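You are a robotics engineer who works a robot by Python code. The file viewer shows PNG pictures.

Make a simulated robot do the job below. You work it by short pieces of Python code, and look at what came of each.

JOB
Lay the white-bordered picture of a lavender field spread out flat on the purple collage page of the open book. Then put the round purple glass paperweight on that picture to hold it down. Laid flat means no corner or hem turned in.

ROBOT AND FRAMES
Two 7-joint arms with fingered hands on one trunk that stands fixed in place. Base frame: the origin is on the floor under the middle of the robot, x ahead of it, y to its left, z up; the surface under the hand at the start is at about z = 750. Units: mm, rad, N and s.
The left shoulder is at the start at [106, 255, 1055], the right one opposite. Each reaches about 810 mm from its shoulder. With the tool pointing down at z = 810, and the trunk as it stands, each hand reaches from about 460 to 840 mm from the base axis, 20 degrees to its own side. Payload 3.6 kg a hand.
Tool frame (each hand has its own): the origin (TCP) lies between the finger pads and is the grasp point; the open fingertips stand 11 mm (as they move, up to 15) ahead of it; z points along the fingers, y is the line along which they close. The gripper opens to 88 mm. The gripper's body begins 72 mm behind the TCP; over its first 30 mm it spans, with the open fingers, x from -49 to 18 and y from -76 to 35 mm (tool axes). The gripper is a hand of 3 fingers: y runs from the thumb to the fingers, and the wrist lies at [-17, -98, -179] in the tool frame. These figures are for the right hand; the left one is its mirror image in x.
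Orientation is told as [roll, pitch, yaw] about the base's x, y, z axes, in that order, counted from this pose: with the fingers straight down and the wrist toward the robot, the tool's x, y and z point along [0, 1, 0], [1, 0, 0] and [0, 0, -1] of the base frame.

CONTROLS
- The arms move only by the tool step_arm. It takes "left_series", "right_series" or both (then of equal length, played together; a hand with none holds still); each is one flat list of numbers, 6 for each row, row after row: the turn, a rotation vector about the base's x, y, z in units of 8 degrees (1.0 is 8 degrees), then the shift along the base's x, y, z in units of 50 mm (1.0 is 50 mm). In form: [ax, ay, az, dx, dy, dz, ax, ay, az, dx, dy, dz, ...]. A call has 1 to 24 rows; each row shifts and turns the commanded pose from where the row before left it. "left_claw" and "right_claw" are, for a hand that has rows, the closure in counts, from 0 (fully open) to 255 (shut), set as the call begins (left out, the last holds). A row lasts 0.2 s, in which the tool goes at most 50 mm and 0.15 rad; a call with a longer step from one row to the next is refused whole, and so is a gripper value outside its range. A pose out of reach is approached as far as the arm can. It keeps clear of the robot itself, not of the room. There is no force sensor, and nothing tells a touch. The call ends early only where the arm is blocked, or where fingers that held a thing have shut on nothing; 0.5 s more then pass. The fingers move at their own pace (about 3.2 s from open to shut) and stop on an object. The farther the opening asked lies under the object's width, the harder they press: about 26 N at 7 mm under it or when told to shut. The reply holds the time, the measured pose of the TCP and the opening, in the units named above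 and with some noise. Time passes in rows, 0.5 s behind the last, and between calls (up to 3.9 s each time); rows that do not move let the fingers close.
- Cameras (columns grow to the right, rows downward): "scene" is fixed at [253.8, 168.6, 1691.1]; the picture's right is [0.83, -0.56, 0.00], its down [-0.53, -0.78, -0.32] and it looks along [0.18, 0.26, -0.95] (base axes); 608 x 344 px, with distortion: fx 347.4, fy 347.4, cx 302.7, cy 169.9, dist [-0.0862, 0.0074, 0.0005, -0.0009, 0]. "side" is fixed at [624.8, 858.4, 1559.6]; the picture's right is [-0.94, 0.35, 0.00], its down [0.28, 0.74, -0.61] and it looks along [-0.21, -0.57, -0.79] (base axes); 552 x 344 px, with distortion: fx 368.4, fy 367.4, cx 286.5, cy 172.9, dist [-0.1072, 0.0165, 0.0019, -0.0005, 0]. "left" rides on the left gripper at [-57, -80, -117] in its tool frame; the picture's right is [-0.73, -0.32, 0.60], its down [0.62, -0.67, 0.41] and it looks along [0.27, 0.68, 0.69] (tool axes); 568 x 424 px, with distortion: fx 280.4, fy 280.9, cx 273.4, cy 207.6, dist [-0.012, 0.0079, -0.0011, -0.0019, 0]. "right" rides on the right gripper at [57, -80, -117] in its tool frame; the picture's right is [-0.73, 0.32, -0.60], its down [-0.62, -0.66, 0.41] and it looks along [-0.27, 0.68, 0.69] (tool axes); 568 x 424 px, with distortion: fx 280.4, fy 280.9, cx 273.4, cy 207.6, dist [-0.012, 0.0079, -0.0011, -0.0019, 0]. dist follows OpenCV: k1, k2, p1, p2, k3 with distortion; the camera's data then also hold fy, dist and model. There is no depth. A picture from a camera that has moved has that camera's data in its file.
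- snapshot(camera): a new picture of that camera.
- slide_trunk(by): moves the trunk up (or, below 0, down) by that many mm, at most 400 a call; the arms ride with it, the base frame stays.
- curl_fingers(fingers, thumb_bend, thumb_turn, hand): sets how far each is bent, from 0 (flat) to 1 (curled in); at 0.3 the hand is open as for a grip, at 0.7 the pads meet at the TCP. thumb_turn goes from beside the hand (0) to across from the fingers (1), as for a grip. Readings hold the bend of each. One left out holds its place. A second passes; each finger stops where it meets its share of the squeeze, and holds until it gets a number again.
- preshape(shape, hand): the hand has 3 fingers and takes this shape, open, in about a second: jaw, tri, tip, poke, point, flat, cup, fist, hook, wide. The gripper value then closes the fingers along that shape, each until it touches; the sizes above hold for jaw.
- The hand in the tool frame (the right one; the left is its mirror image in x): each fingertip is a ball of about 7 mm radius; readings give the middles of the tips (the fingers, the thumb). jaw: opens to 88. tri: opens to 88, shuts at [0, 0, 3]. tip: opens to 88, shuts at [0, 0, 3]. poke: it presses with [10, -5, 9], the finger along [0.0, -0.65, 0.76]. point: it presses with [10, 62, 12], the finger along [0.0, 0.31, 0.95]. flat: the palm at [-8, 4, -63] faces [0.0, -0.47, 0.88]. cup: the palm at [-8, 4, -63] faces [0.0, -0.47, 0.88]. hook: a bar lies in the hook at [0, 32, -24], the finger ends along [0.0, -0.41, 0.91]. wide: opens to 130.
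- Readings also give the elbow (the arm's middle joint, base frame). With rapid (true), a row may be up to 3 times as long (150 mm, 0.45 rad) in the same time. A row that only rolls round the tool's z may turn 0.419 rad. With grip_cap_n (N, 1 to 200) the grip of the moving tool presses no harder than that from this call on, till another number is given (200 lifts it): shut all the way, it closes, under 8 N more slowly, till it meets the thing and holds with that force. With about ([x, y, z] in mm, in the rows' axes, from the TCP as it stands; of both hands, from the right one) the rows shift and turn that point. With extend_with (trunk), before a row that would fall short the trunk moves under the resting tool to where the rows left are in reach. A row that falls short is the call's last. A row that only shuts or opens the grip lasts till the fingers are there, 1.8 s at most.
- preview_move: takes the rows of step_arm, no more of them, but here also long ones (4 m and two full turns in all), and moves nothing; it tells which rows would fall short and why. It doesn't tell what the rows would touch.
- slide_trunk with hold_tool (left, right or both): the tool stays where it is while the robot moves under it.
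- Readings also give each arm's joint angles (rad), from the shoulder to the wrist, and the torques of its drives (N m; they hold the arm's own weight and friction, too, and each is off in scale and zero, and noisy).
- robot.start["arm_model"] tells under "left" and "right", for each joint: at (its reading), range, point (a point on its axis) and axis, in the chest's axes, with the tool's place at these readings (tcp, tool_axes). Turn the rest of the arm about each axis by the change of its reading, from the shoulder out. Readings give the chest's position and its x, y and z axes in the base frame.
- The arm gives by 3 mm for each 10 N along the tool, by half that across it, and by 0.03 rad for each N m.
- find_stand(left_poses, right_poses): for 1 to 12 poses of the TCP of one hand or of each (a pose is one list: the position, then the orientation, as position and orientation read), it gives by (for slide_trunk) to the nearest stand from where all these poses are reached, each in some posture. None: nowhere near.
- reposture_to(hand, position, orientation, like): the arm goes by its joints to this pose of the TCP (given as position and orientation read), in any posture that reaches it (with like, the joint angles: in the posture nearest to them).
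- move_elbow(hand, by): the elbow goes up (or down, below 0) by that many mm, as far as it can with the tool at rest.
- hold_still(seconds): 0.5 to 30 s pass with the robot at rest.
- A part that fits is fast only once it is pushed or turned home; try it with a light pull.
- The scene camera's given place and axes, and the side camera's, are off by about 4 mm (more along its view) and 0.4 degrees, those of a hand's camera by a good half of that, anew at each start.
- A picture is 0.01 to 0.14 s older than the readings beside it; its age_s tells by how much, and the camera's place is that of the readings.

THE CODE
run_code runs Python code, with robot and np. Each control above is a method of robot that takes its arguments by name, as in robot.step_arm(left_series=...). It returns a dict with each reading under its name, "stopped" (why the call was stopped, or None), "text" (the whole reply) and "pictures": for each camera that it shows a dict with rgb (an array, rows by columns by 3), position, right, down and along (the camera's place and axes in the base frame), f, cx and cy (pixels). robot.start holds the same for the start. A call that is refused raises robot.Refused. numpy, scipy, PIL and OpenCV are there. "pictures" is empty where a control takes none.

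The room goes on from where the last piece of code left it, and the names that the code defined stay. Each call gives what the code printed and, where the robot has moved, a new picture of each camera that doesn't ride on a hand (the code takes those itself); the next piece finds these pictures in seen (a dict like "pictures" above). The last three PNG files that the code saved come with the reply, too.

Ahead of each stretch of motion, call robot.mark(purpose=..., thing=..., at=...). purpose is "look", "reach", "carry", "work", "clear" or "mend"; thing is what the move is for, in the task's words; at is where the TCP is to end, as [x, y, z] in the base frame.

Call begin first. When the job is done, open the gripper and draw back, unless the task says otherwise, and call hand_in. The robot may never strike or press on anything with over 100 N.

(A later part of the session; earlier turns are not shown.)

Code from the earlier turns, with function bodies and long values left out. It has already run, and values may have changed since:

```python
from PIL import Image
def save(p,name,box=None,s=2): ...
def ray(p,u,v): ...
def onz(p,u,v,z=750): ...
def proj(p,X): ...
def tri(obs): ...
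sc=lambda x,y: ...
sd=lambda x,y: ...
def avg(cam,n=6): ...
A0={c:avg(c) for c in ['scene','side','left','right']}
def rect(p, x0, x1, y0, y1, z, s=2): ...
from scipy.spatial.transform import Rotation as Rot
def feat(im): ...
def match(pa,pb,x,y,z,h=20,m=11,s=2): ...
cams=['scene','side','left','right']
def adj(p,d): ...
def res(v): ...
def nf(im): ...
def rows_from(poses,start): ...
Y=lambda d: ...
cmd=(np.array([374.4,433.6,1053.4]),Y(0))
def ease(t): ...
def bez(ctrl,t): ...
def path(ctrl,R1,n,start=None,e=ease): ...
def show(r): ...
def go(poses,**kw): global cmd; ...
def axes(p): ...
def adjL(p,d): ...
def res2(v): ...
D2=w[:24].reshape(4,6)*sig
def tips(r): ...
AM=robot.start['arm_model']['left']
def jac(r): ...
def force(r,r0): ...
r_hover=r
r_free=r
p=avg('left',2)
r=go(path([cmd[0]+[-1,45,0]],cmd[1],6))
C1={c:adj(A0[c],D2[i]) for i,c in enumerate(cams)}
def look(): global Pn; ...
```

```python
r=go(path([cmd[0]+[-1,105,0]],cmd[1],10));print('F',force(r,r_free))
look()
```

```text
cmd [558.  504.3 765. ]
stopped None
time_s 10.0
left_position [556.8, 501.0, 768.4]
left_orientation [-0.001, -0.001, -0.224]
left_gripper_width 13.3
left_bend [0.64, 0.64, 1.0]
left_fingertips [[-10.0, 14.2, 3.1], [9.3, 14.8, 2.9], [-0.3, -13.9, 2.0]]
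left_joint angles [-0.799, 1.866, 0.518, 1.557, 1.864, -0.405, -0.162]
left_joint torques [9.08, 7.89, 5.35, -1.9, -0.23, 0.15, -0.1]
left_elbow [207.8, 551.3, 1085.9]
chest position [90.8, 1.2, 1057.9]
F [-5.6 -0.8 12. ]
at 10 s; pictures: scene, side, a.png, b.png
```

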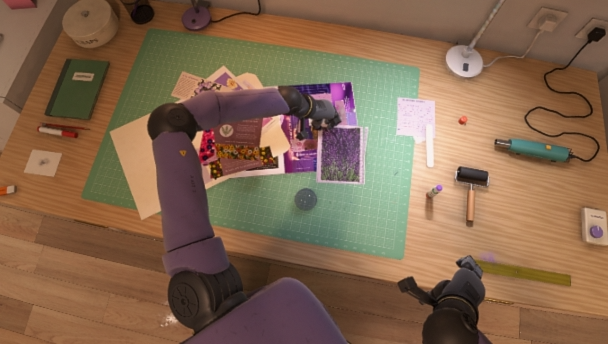

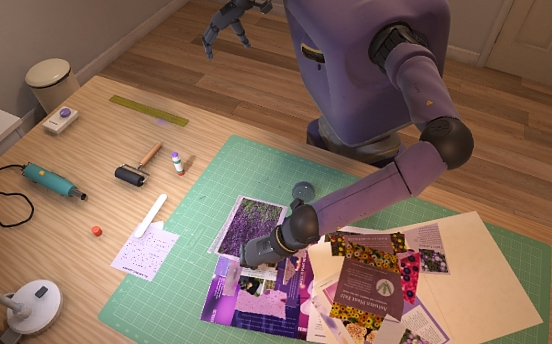

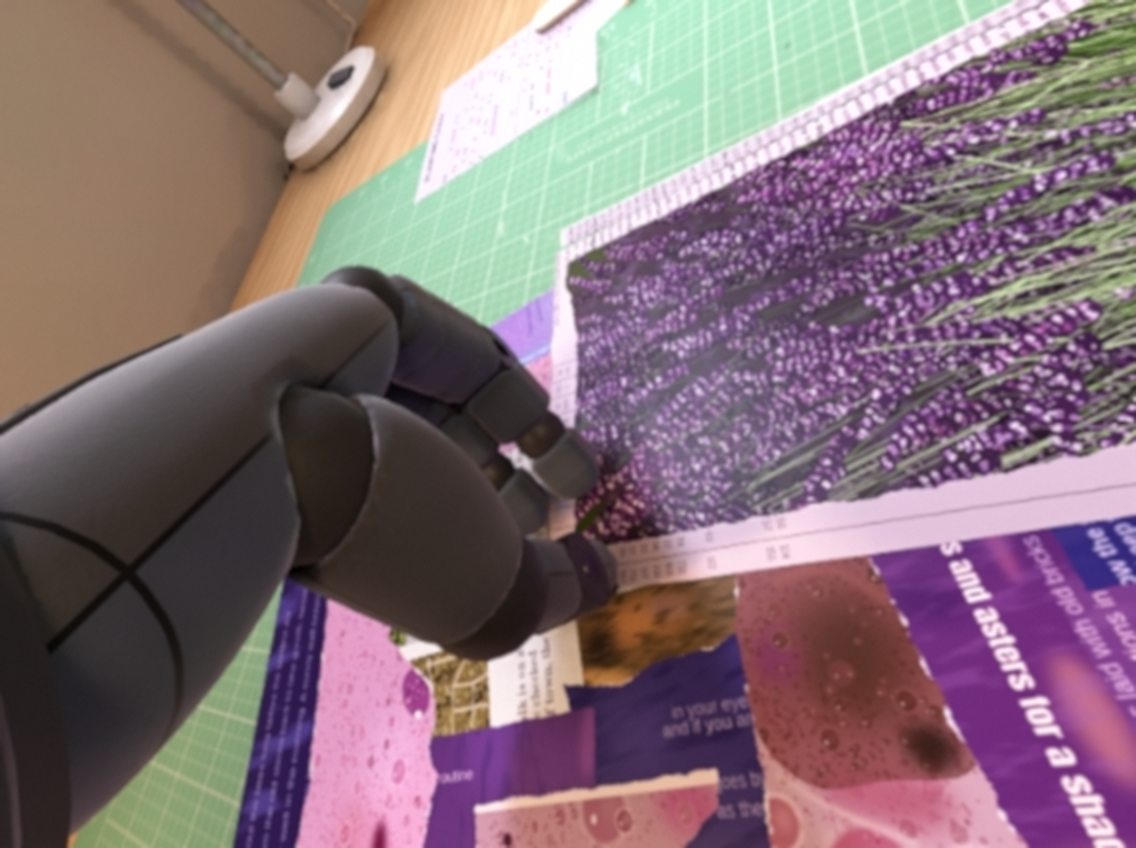

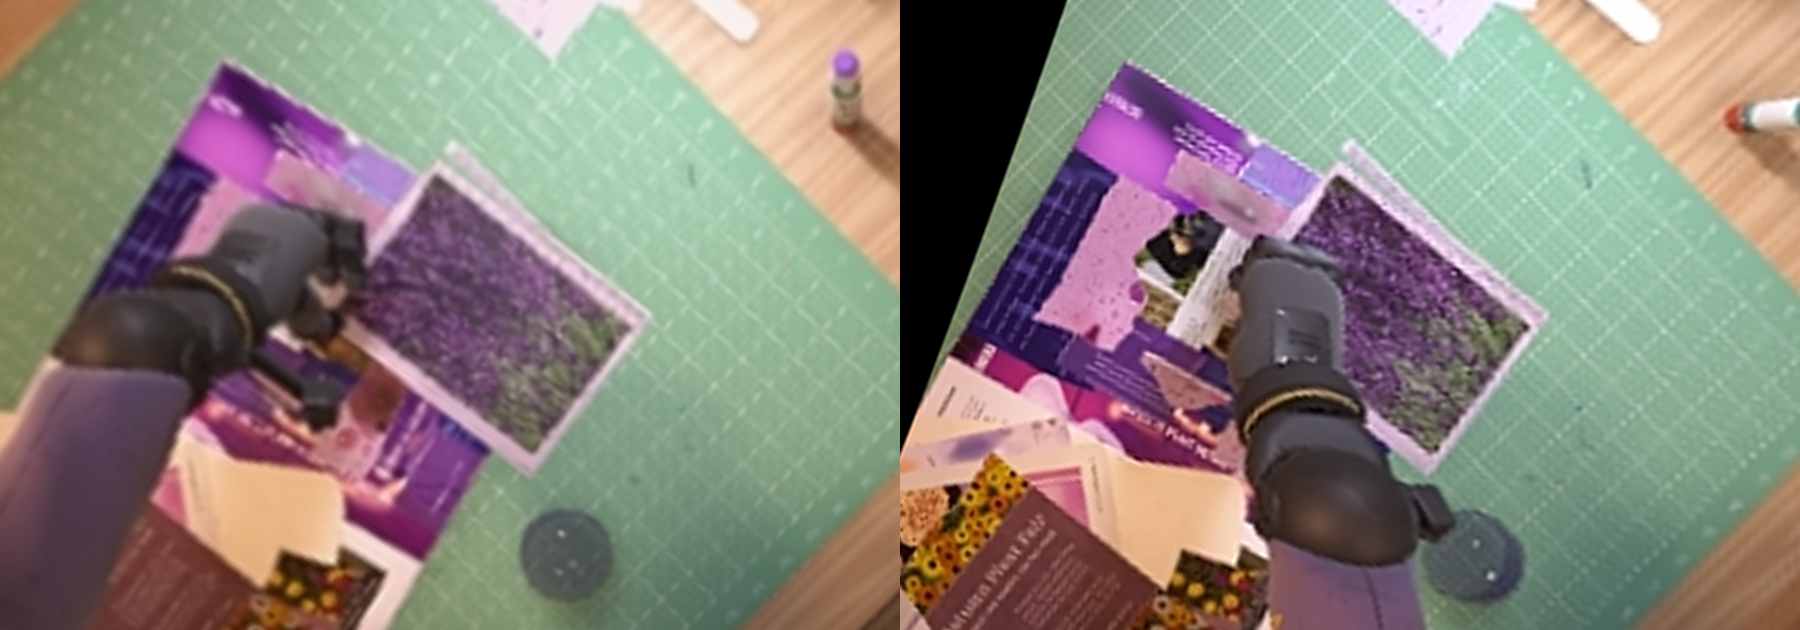

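```python
r=go(path([cmd[0]+[-3,60,0]],Y(-11),7));print('F',force(r,r_free))
look()
```

```text
cmd [555.  564.3 765. ]
stopped None
time_s 11.7
left_position [555.0, 561.6, 766.9]
left_orientation [-0.006, 0.0, -0.191]
left_gripper_width 13.5
left_bend [0.64, 0.64, 1.0]
left_fingertips [[-10.0, 14.2, 3.1], [9.3, 14.8, 2.9], [0.0, -14.2, 2.2]]
left_joint angles [-0.922, 1.815, 0.66, 1.365, 2.114, -0.497, -0.485]
left_joint torques [9.2, 6.61, 5.45, -1.94, -0.23, 0.25, -0.08]
left_elbow [198.7, 553.8, 1069.9]
chest position [90.8, 1.3, 1057.9]
F [-3.1 -1.5  9.2]
at 12 s; pictures: scene, side, a.png, b.png
```

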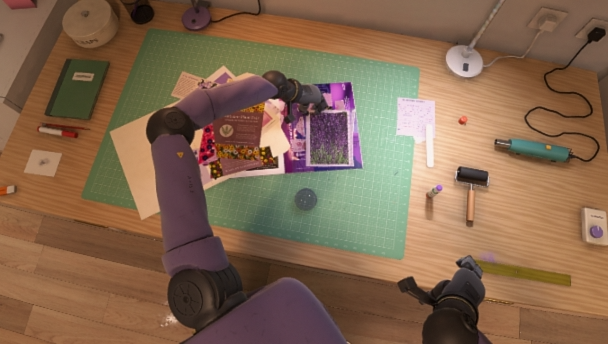

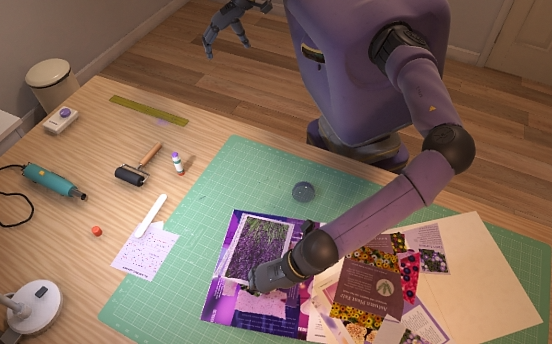

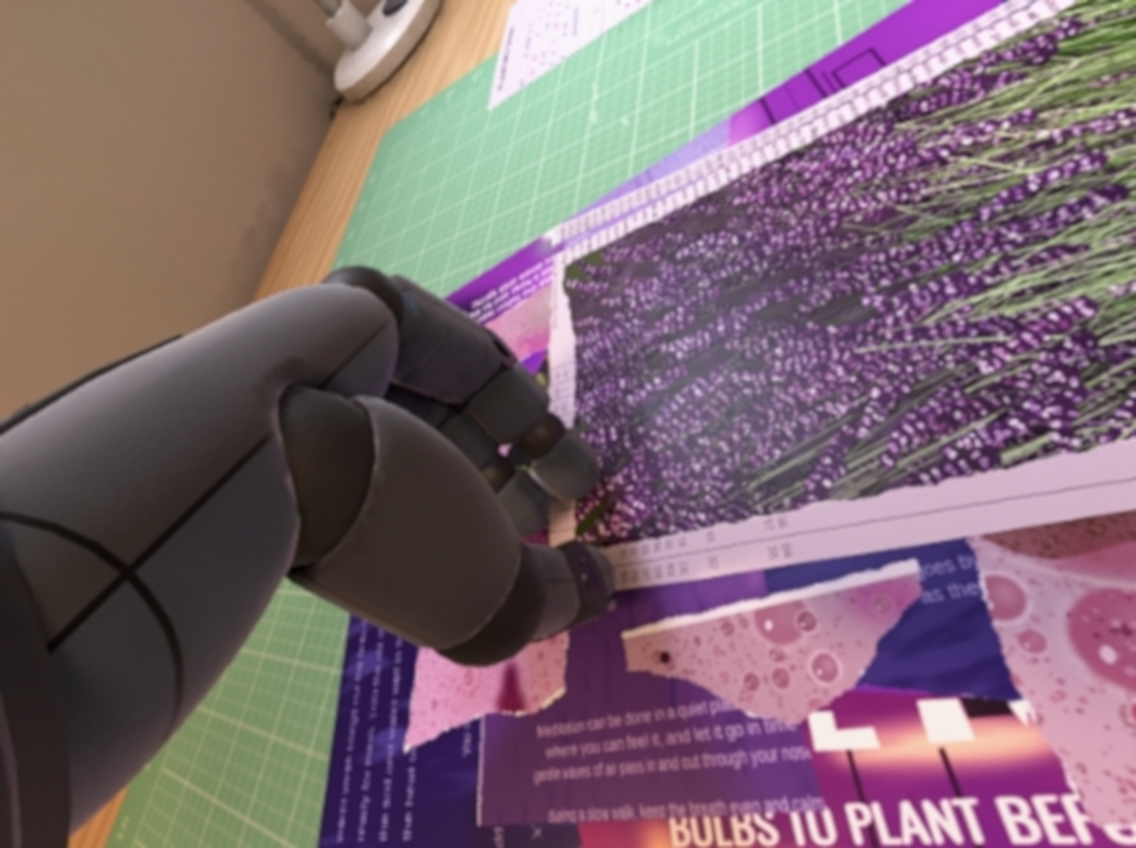

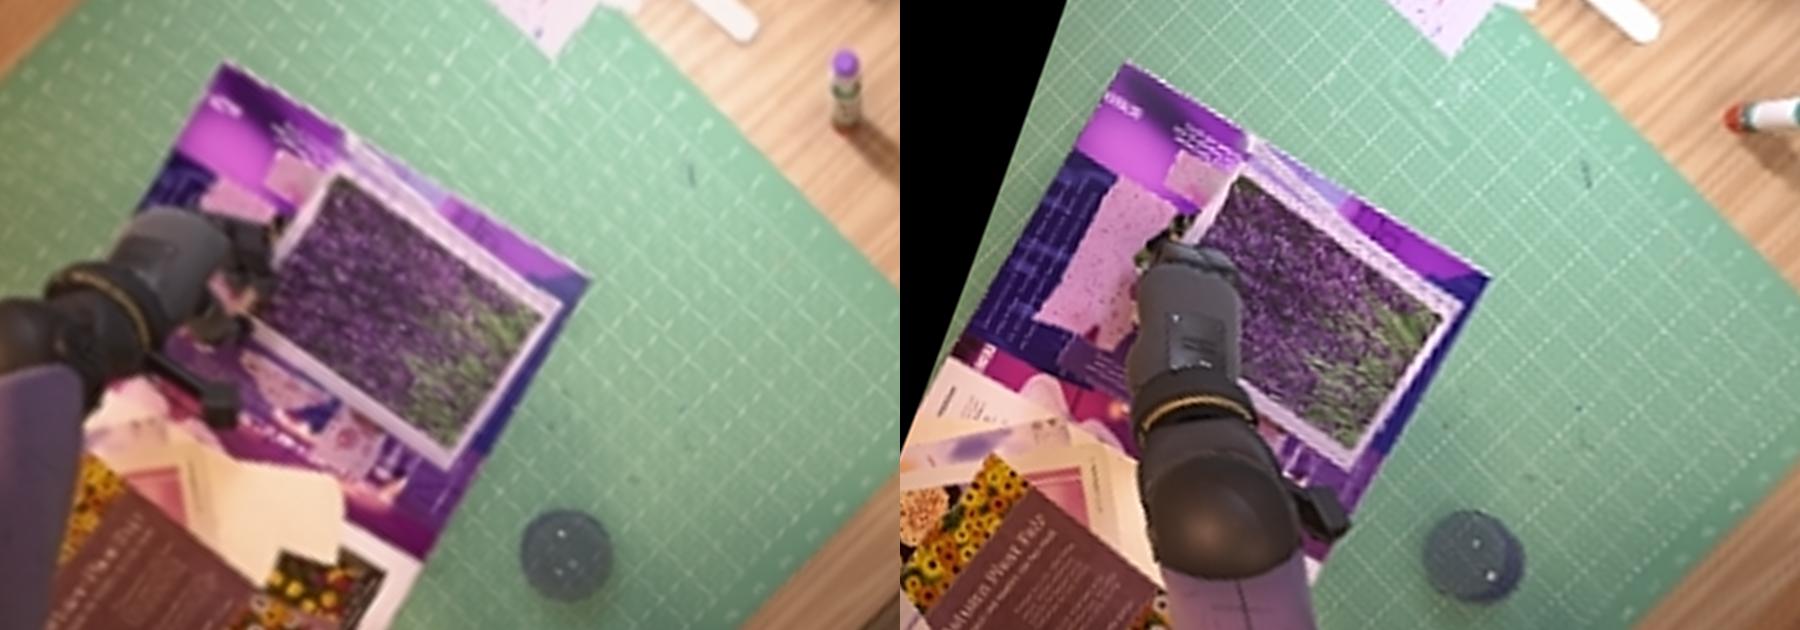

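```python
r=go(path([cmd[0]+[-3,45,0]],Y(-7),6));print('F',force(r,r_free))
look()
Image.fromarray(np.hstack([rect(C1[c],340,450,295,405,753.5,5) for c in ['scene','side','left']])).save('c.png')
for y2,y3 in [(-30,-15),(-45,-20)]:
    way=[((552,609,800),Y(-7)),((470,480,840),Y(y2/2)),((390,352,830),Y(y2)),((390,352,764),Y(y2)),((390,352,810),Y(y2)),((553,514,810),Y(y3)),((553,514,768),Y(y3)),((500,500,900),Y(y3))]
    print(robot.preview_move(left_series=rows_from(way,cmd))['text'])
```

```text
cmd [552.  609.3 765. ]
stopped None
time_s 13.3
left_position [551.6, 607.4, 767.7]
left_orientation [-0.001, 0.003, -0.123]
left_gripper_width 12.1
left_bend [0.64, 0.65, 1.0]
left_fingertips [[-10.0, 14.2, 3.1], [9.3, 14.8, 2.9], [0.4, -13.8, 2.7]]
left_joint angles [-0.944, 1.834, 0.634, 1.215, 2.297, -0.522, -0.637]
left_joint torques [10.86, 6.42, 5.27, -1.88, -0.24, 0.47, 0.0]
left_elbow [204.0, 549.7, 1072.5]
chest position [90.7, 1.5, 1058.3]
F [-2.3 -2.1  7.1]
every row is in reach
left fingertips at the last pose, as now bent (base frame): [[511.0, 484.0, 899.0], [516.0, 503.0, 899.0], [486.0, 501.0, 899.0]]
every row is in reach
left fingertips at the last pose, as now bent (base frame): [[510.0, 483.0, 899.0], [516.0, 502.0, 899.0], [487.0, 502.0, 899.0]]
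at 13 s; pictures: scene, side, a.png, b.png, c.png
```

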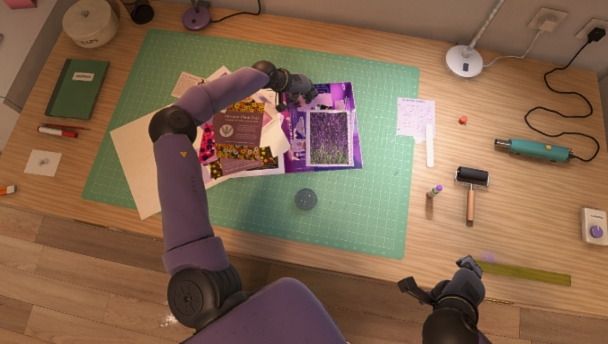

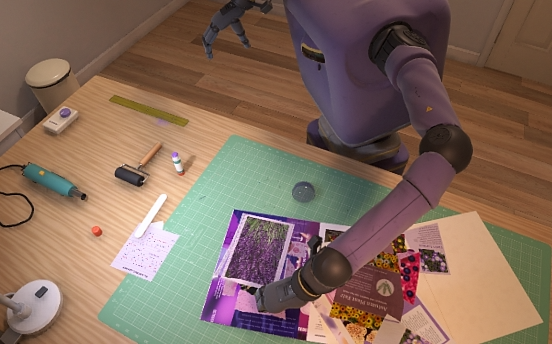

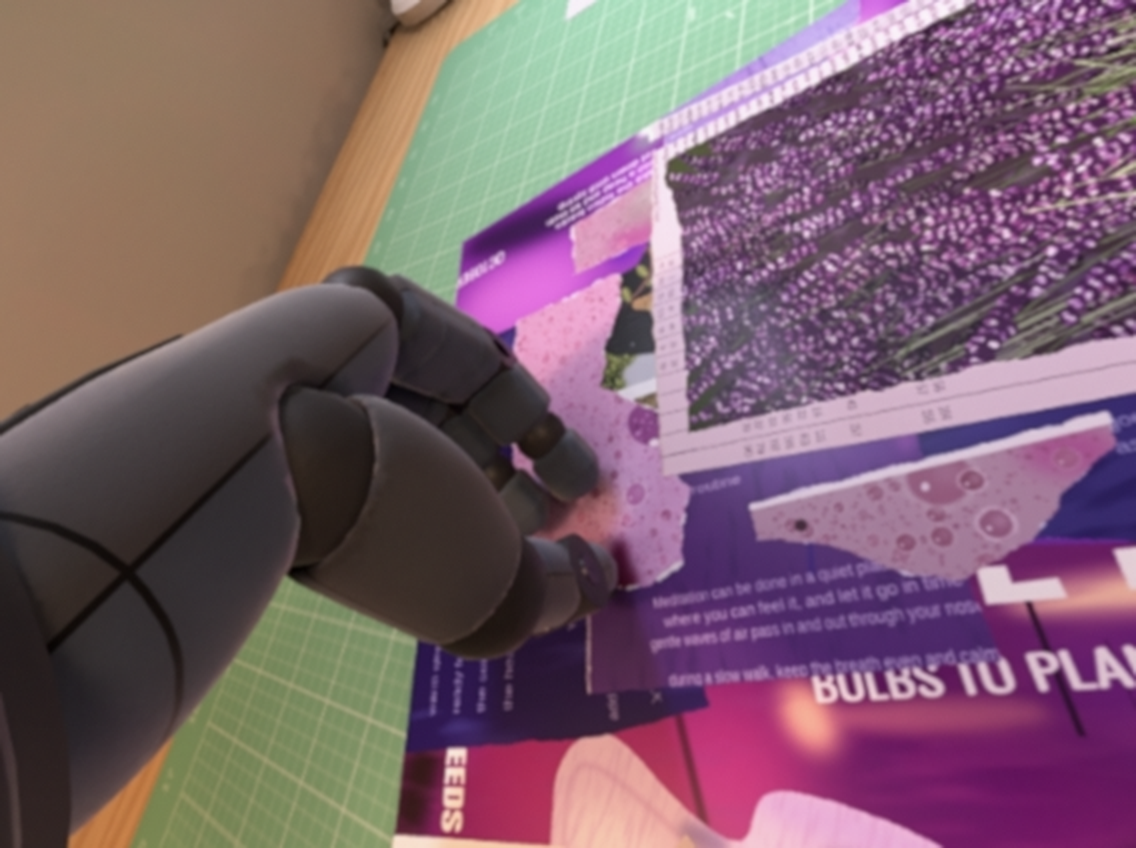

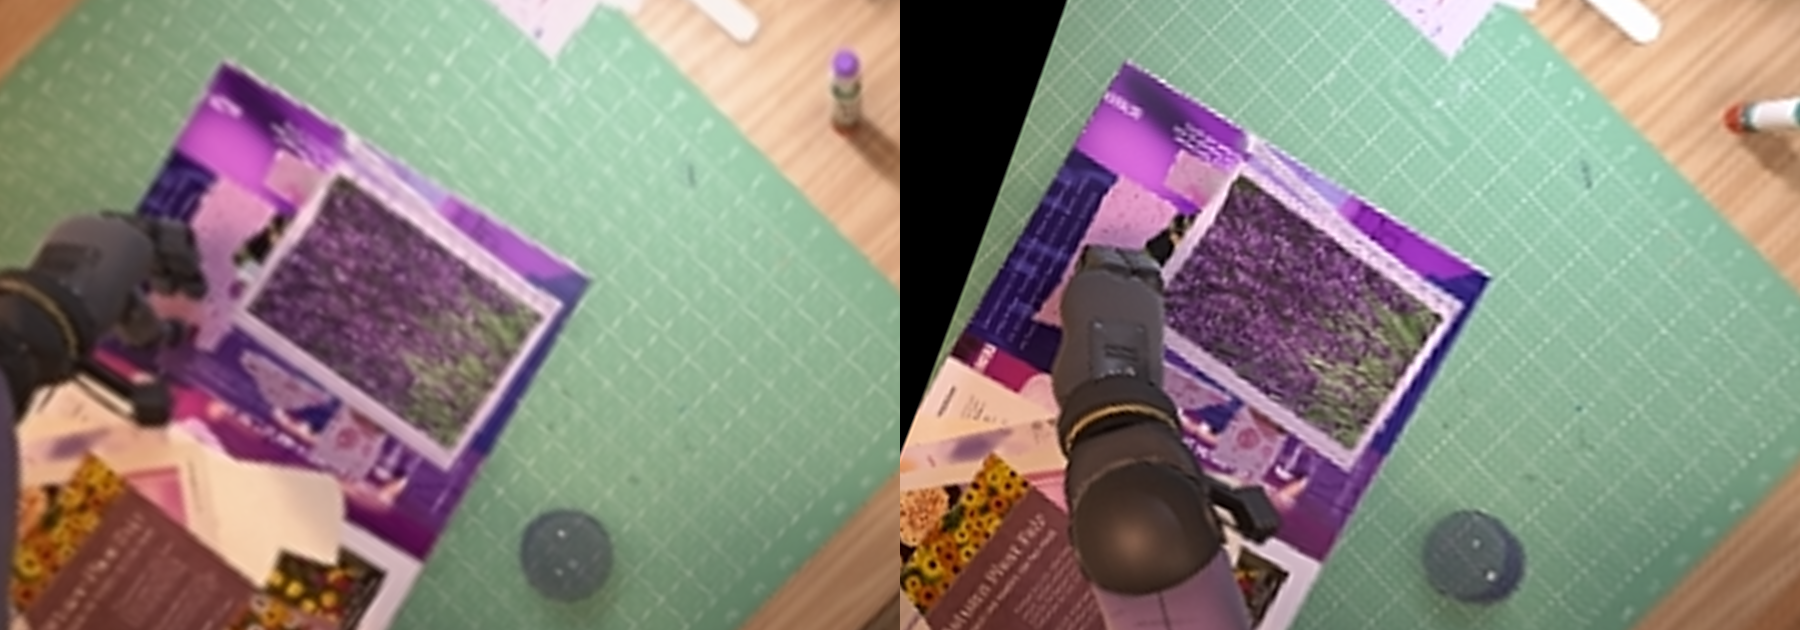

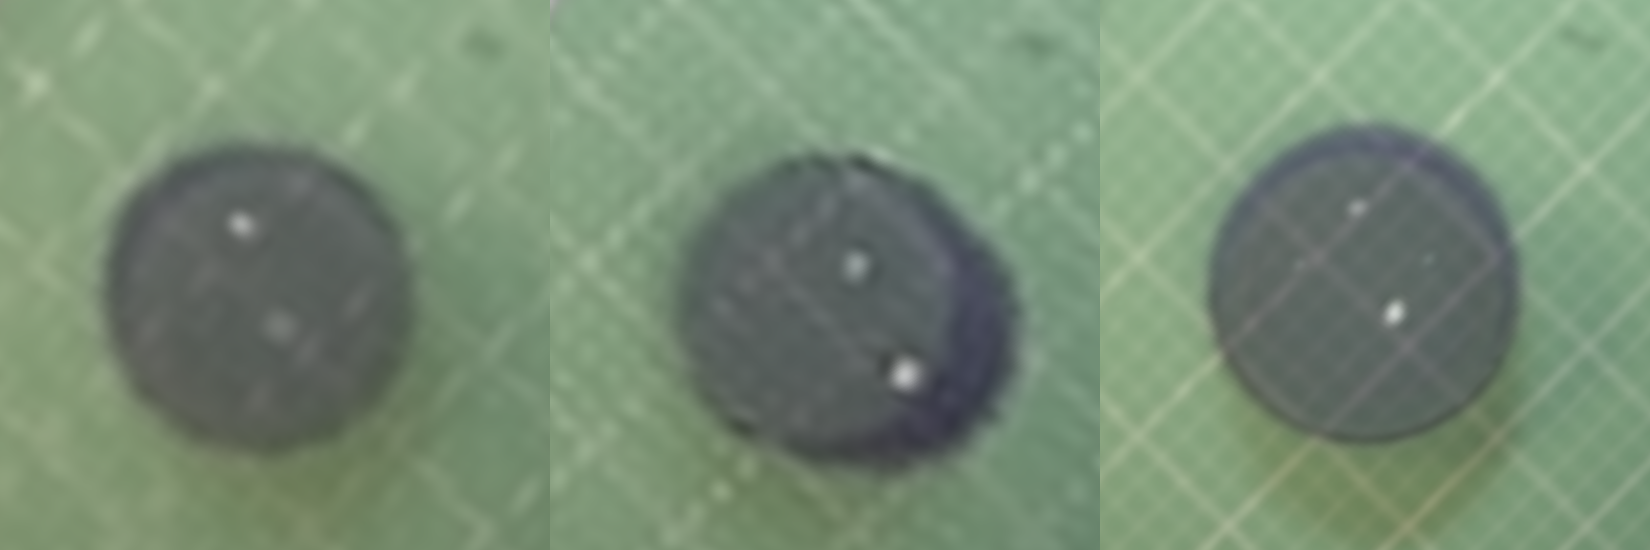

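```python
Ln=adjL(avg('left',8),D2[2]);Sn=adj(avg('side',8),D2[1]);Cn=adj(avg('scene',8),D2[0])
save(Ln,'a.png',(290,0,470,110),8)
Image.fromarray(np.hstack([rect(p,570,700,410,540,757.5,4.5) for p in [Ln,Sn,Cn]])).save('b.png')
print(onz(Ln,663/2,474/2,757.5),onz(Sn,*proj(Sn,[548,578,757.5])[0],757.5))
```

```text
[547.4 578.9 757.5] [548.  578.  757.5]
at 13 s; pictures: a.png, b.png
```

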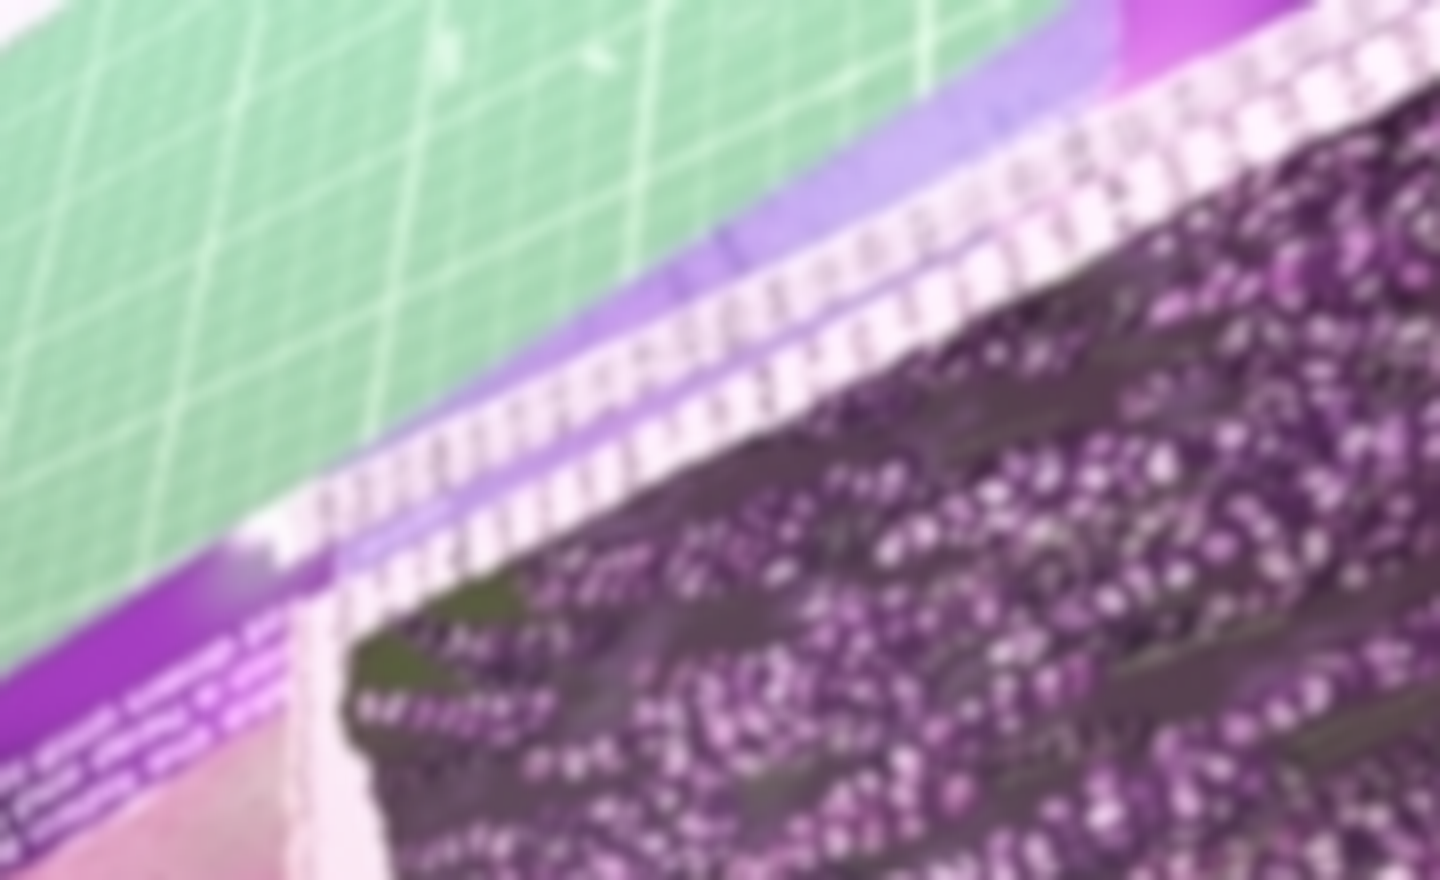

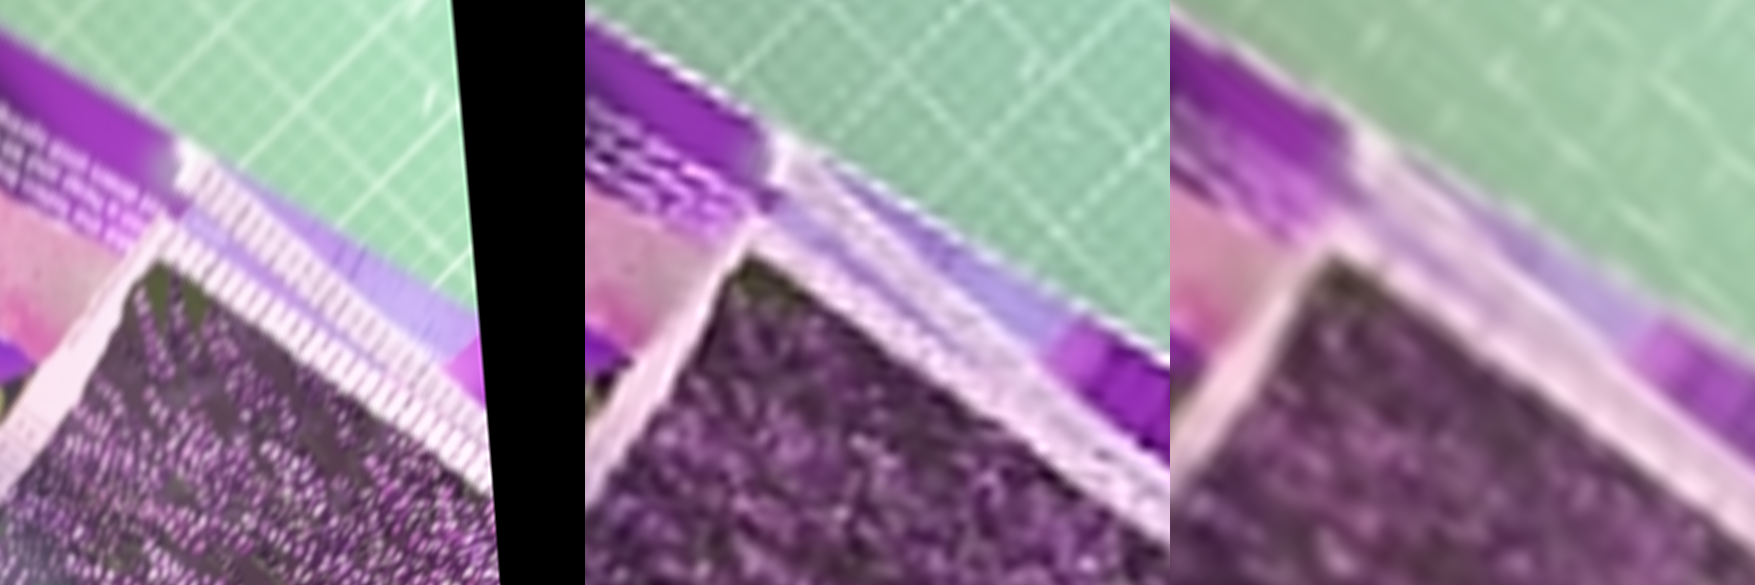

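```python
robot.mark(purpose='mend',thing='white-bordered picture of a lavender field',at=[552,530,766])
r=go(path([(552,609,800),(552,530,800),(552,530,765)],Y(-10),9));print('F',force(r,r_free))
look()
```

```text
cmd [552. 530. 765.]
stopped None
time_s 15.5
left_position [551.8, 527.8, 767.2]
left_orientation [0.0, -0.001, -0.172]
left_gripper_width 12.9
left_bend [0.64, 0.64, 1.0]
left_fingertips [[-10.0, 14.2, 3.1], [9.3, 14.8, 2.9], [0.0, -15.2, 3.2]]
left_joint angles [-0.733, 1.852, 0.429, 1.522, 1.929, -0.396, -0.208]
left_joint torques [10.44, 10.73, 6.21, -0.85, -0.13, 0.57, 0.04]
left_elbow [200.5, 550.5, 1090.8]
chest position [90.7, 1.6, 1058.4]
F [-7.9  1.4 11.5]
at 16 s; pictures: scene, side, a.png, b.png
```

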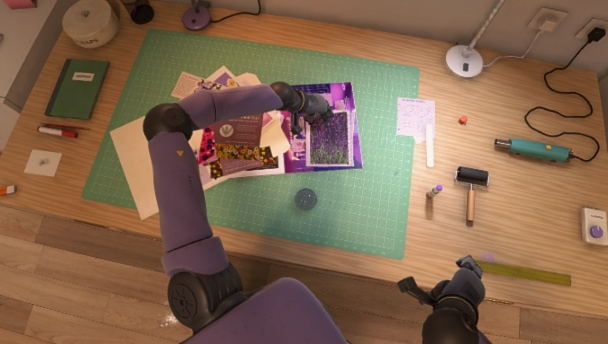

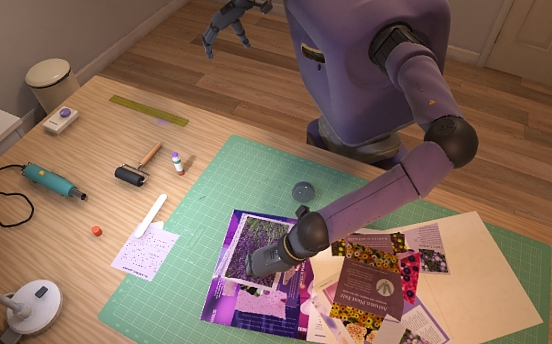

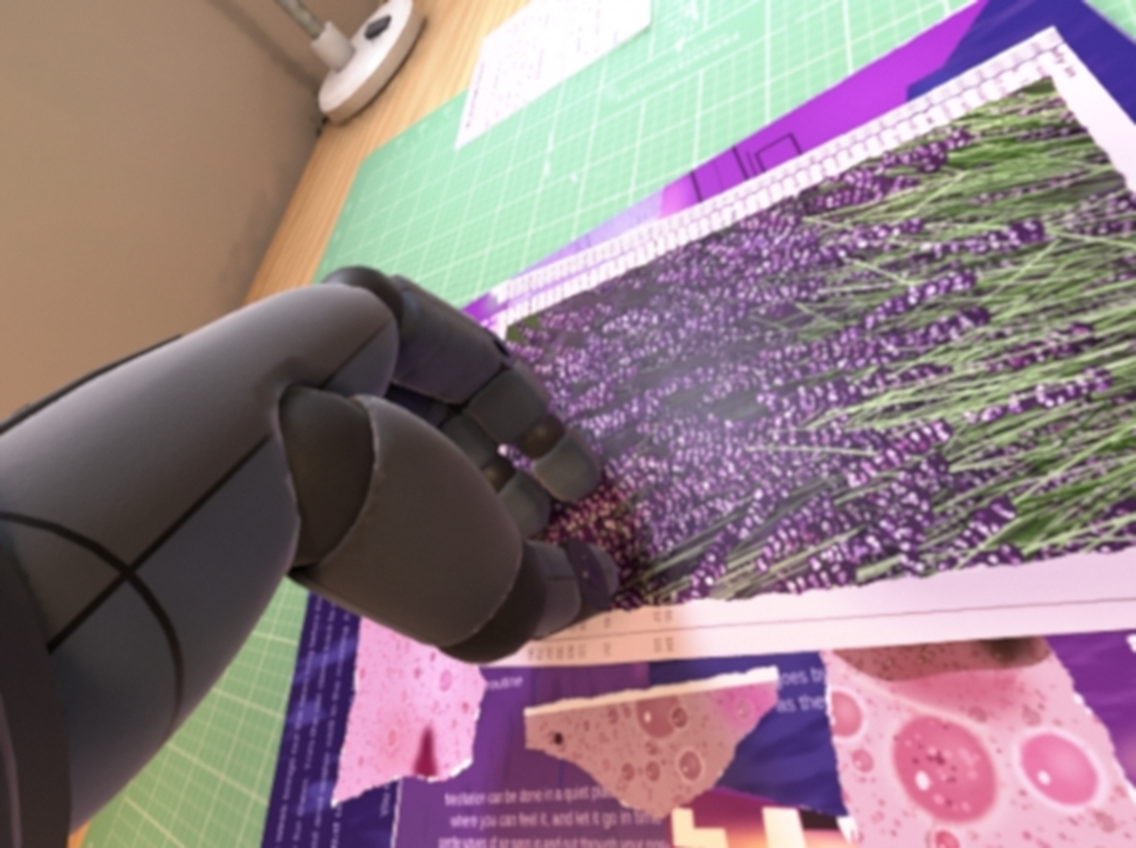

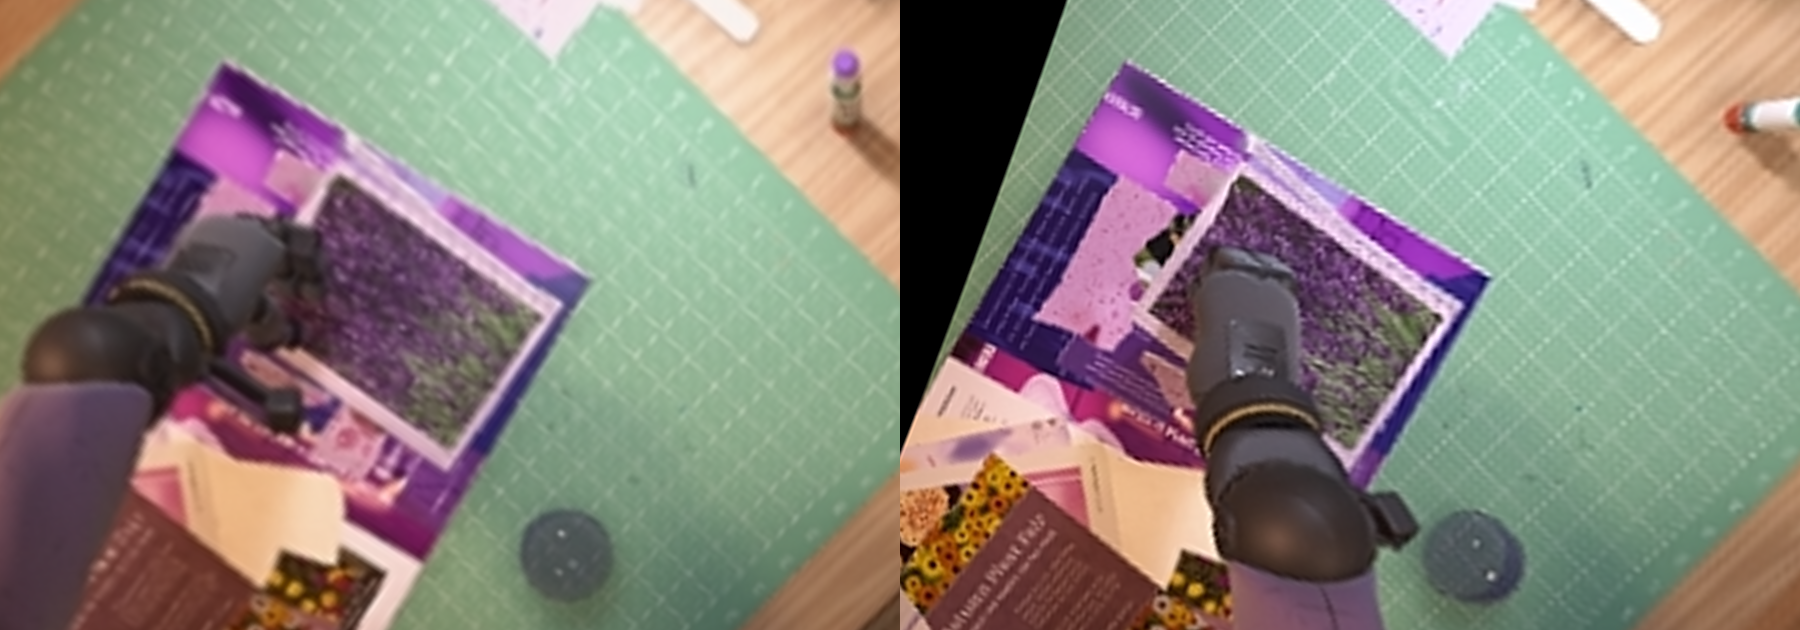

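```python
robot.mark(purpose='carry',thing='white-bordered picture of a lavender field',at=[551,574,765])
s=(cmd[0]+[0,0,-1],cmd[1])
r=go([s]+path([s[0]+[-1,45,0]],Y(-6),6,start=s));print('F',force(r,r_free))
look()
```

```text
cmd [551. 575. 764.]
stopped None
time_s 17.4
left_position [552.2, 571.8, 766.7]
left_orientation [0.0, 0.0, -0.103]
left_gripper_width 12.9
left_bend [0.64, 0.64, 1.0]
left_fingertips [[-10.0, 14.2, 3.1], [9.3, 14.8, 2.9], [0.6, -13.6, 1.9]]
left_joint angles [-0.815, 1.826, 0.517, 1.386, 2.058, -0.443, -0.349]
left_joint torques [8.95, 7.94, 5.66, -2.25, -0.14, 0.25, -0.07]
left_elbow [197.8, 551.6, 1080.1]
chest position [90.6, 1.3, 1058.4]
F [-4.1 -1.9  9.6]
at 17 s; pictures: scene, side, a.png, b.png
```

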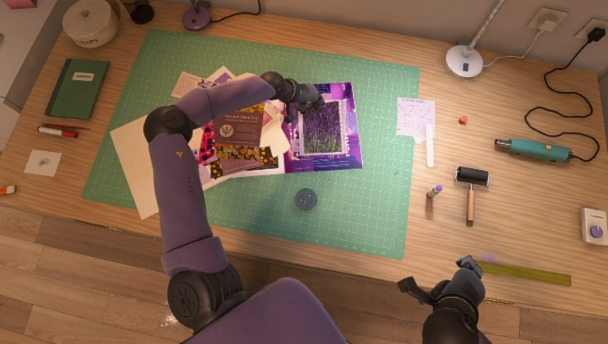

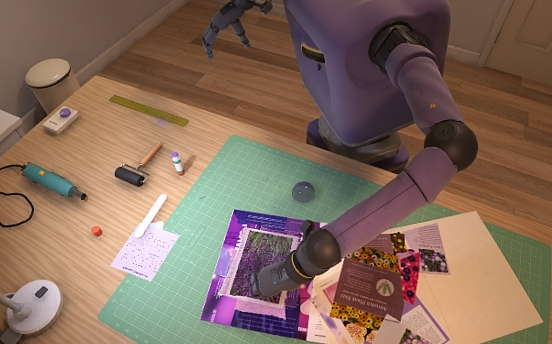

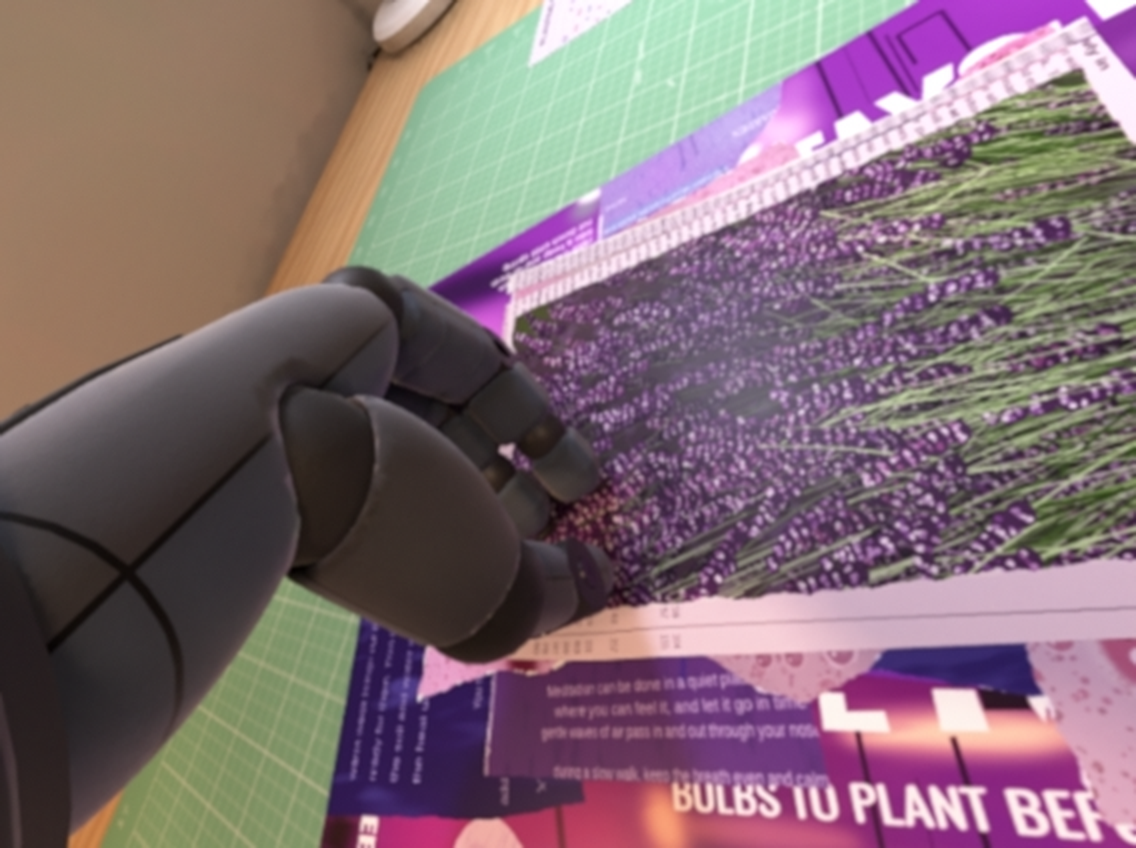

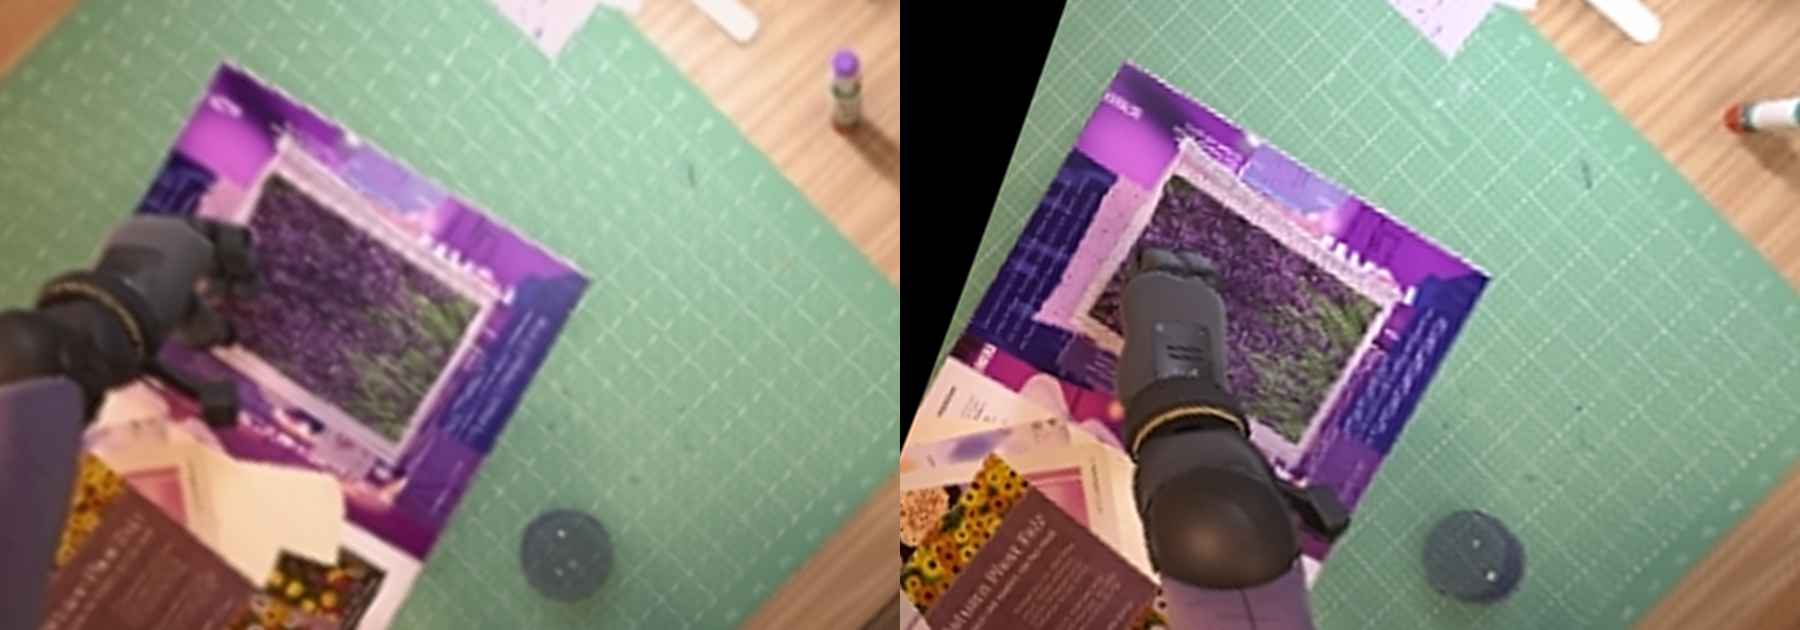

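```python
robot.mark(purpose='clear',thing='white-bordered picture of a lavender field',at=[551,573,785])
r=go([((551,574,772),cmd[1]),((550,572,785),cmd[1])])
robot.mark(purpose='reach',thing='round purple glass paperweight',at=[390,353,765])
r=go(path([(530,545,850),(400,368,870),(390,355,812)],Y(-35),14),left_claw=0)
look()
Image.fromarray(np.hstack([rect(Pn[c],340,460,285,405,753.5,5) for c in ['scene','side','left']])).save('c.png')
```

```text
cmd [550. 572. 785.]
stopped None
time_s 18.3
left_position [549.4, 570.8, 785.2]
left_orientation [0.002, 0.002, -0.103]
left_gripper_width 13.8
left_bend [0.64, 0.63, 1.0]
left_fingertips [[-10.0, 14.2, 3.1], [9.3, 14.8, 2.9], [0.0, -15.5, 1.1]]
left_joint angles [-0.714, 1.799, 0.483, 1.419, 1.979, -0.501, -0.286]
left_joint torques [11.85, 10.83, 7.92, -1.5, -0.03, 0.48, 0.08]
left_elbow [188.9, 552.3, 1084.4]
chest position [91.9, 0.9, 1060.2]
cmd [390. 355. 812.]
stopped None
time_s 21.4
left_position [390.6, 351.2, 814.0]
left_orientation [0.0, 0.001, -0.608]
left_gripper_width 87.8
left_bend [0.3, 0.3, 0.98]
left_fingertips [[-10.1, 50.1, 3.9], [10.5, 50.2, 3.6], [0.5, -52.0, 1.0]]
left_joint angles [-0.421, 1.161, 0.595, 2.395, 1.312, -1.098, -0.056]
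left_joint torques [3.91, 11.94, 6.55, 1.43, 0.05, 0.7, 0.03]
left_elbow [60.1, 548.1, 952.8]
chest position [89.7, 1.3, 1057.9]
at 21 s; pictures: scene, side, a.png, b.png, c.png
```

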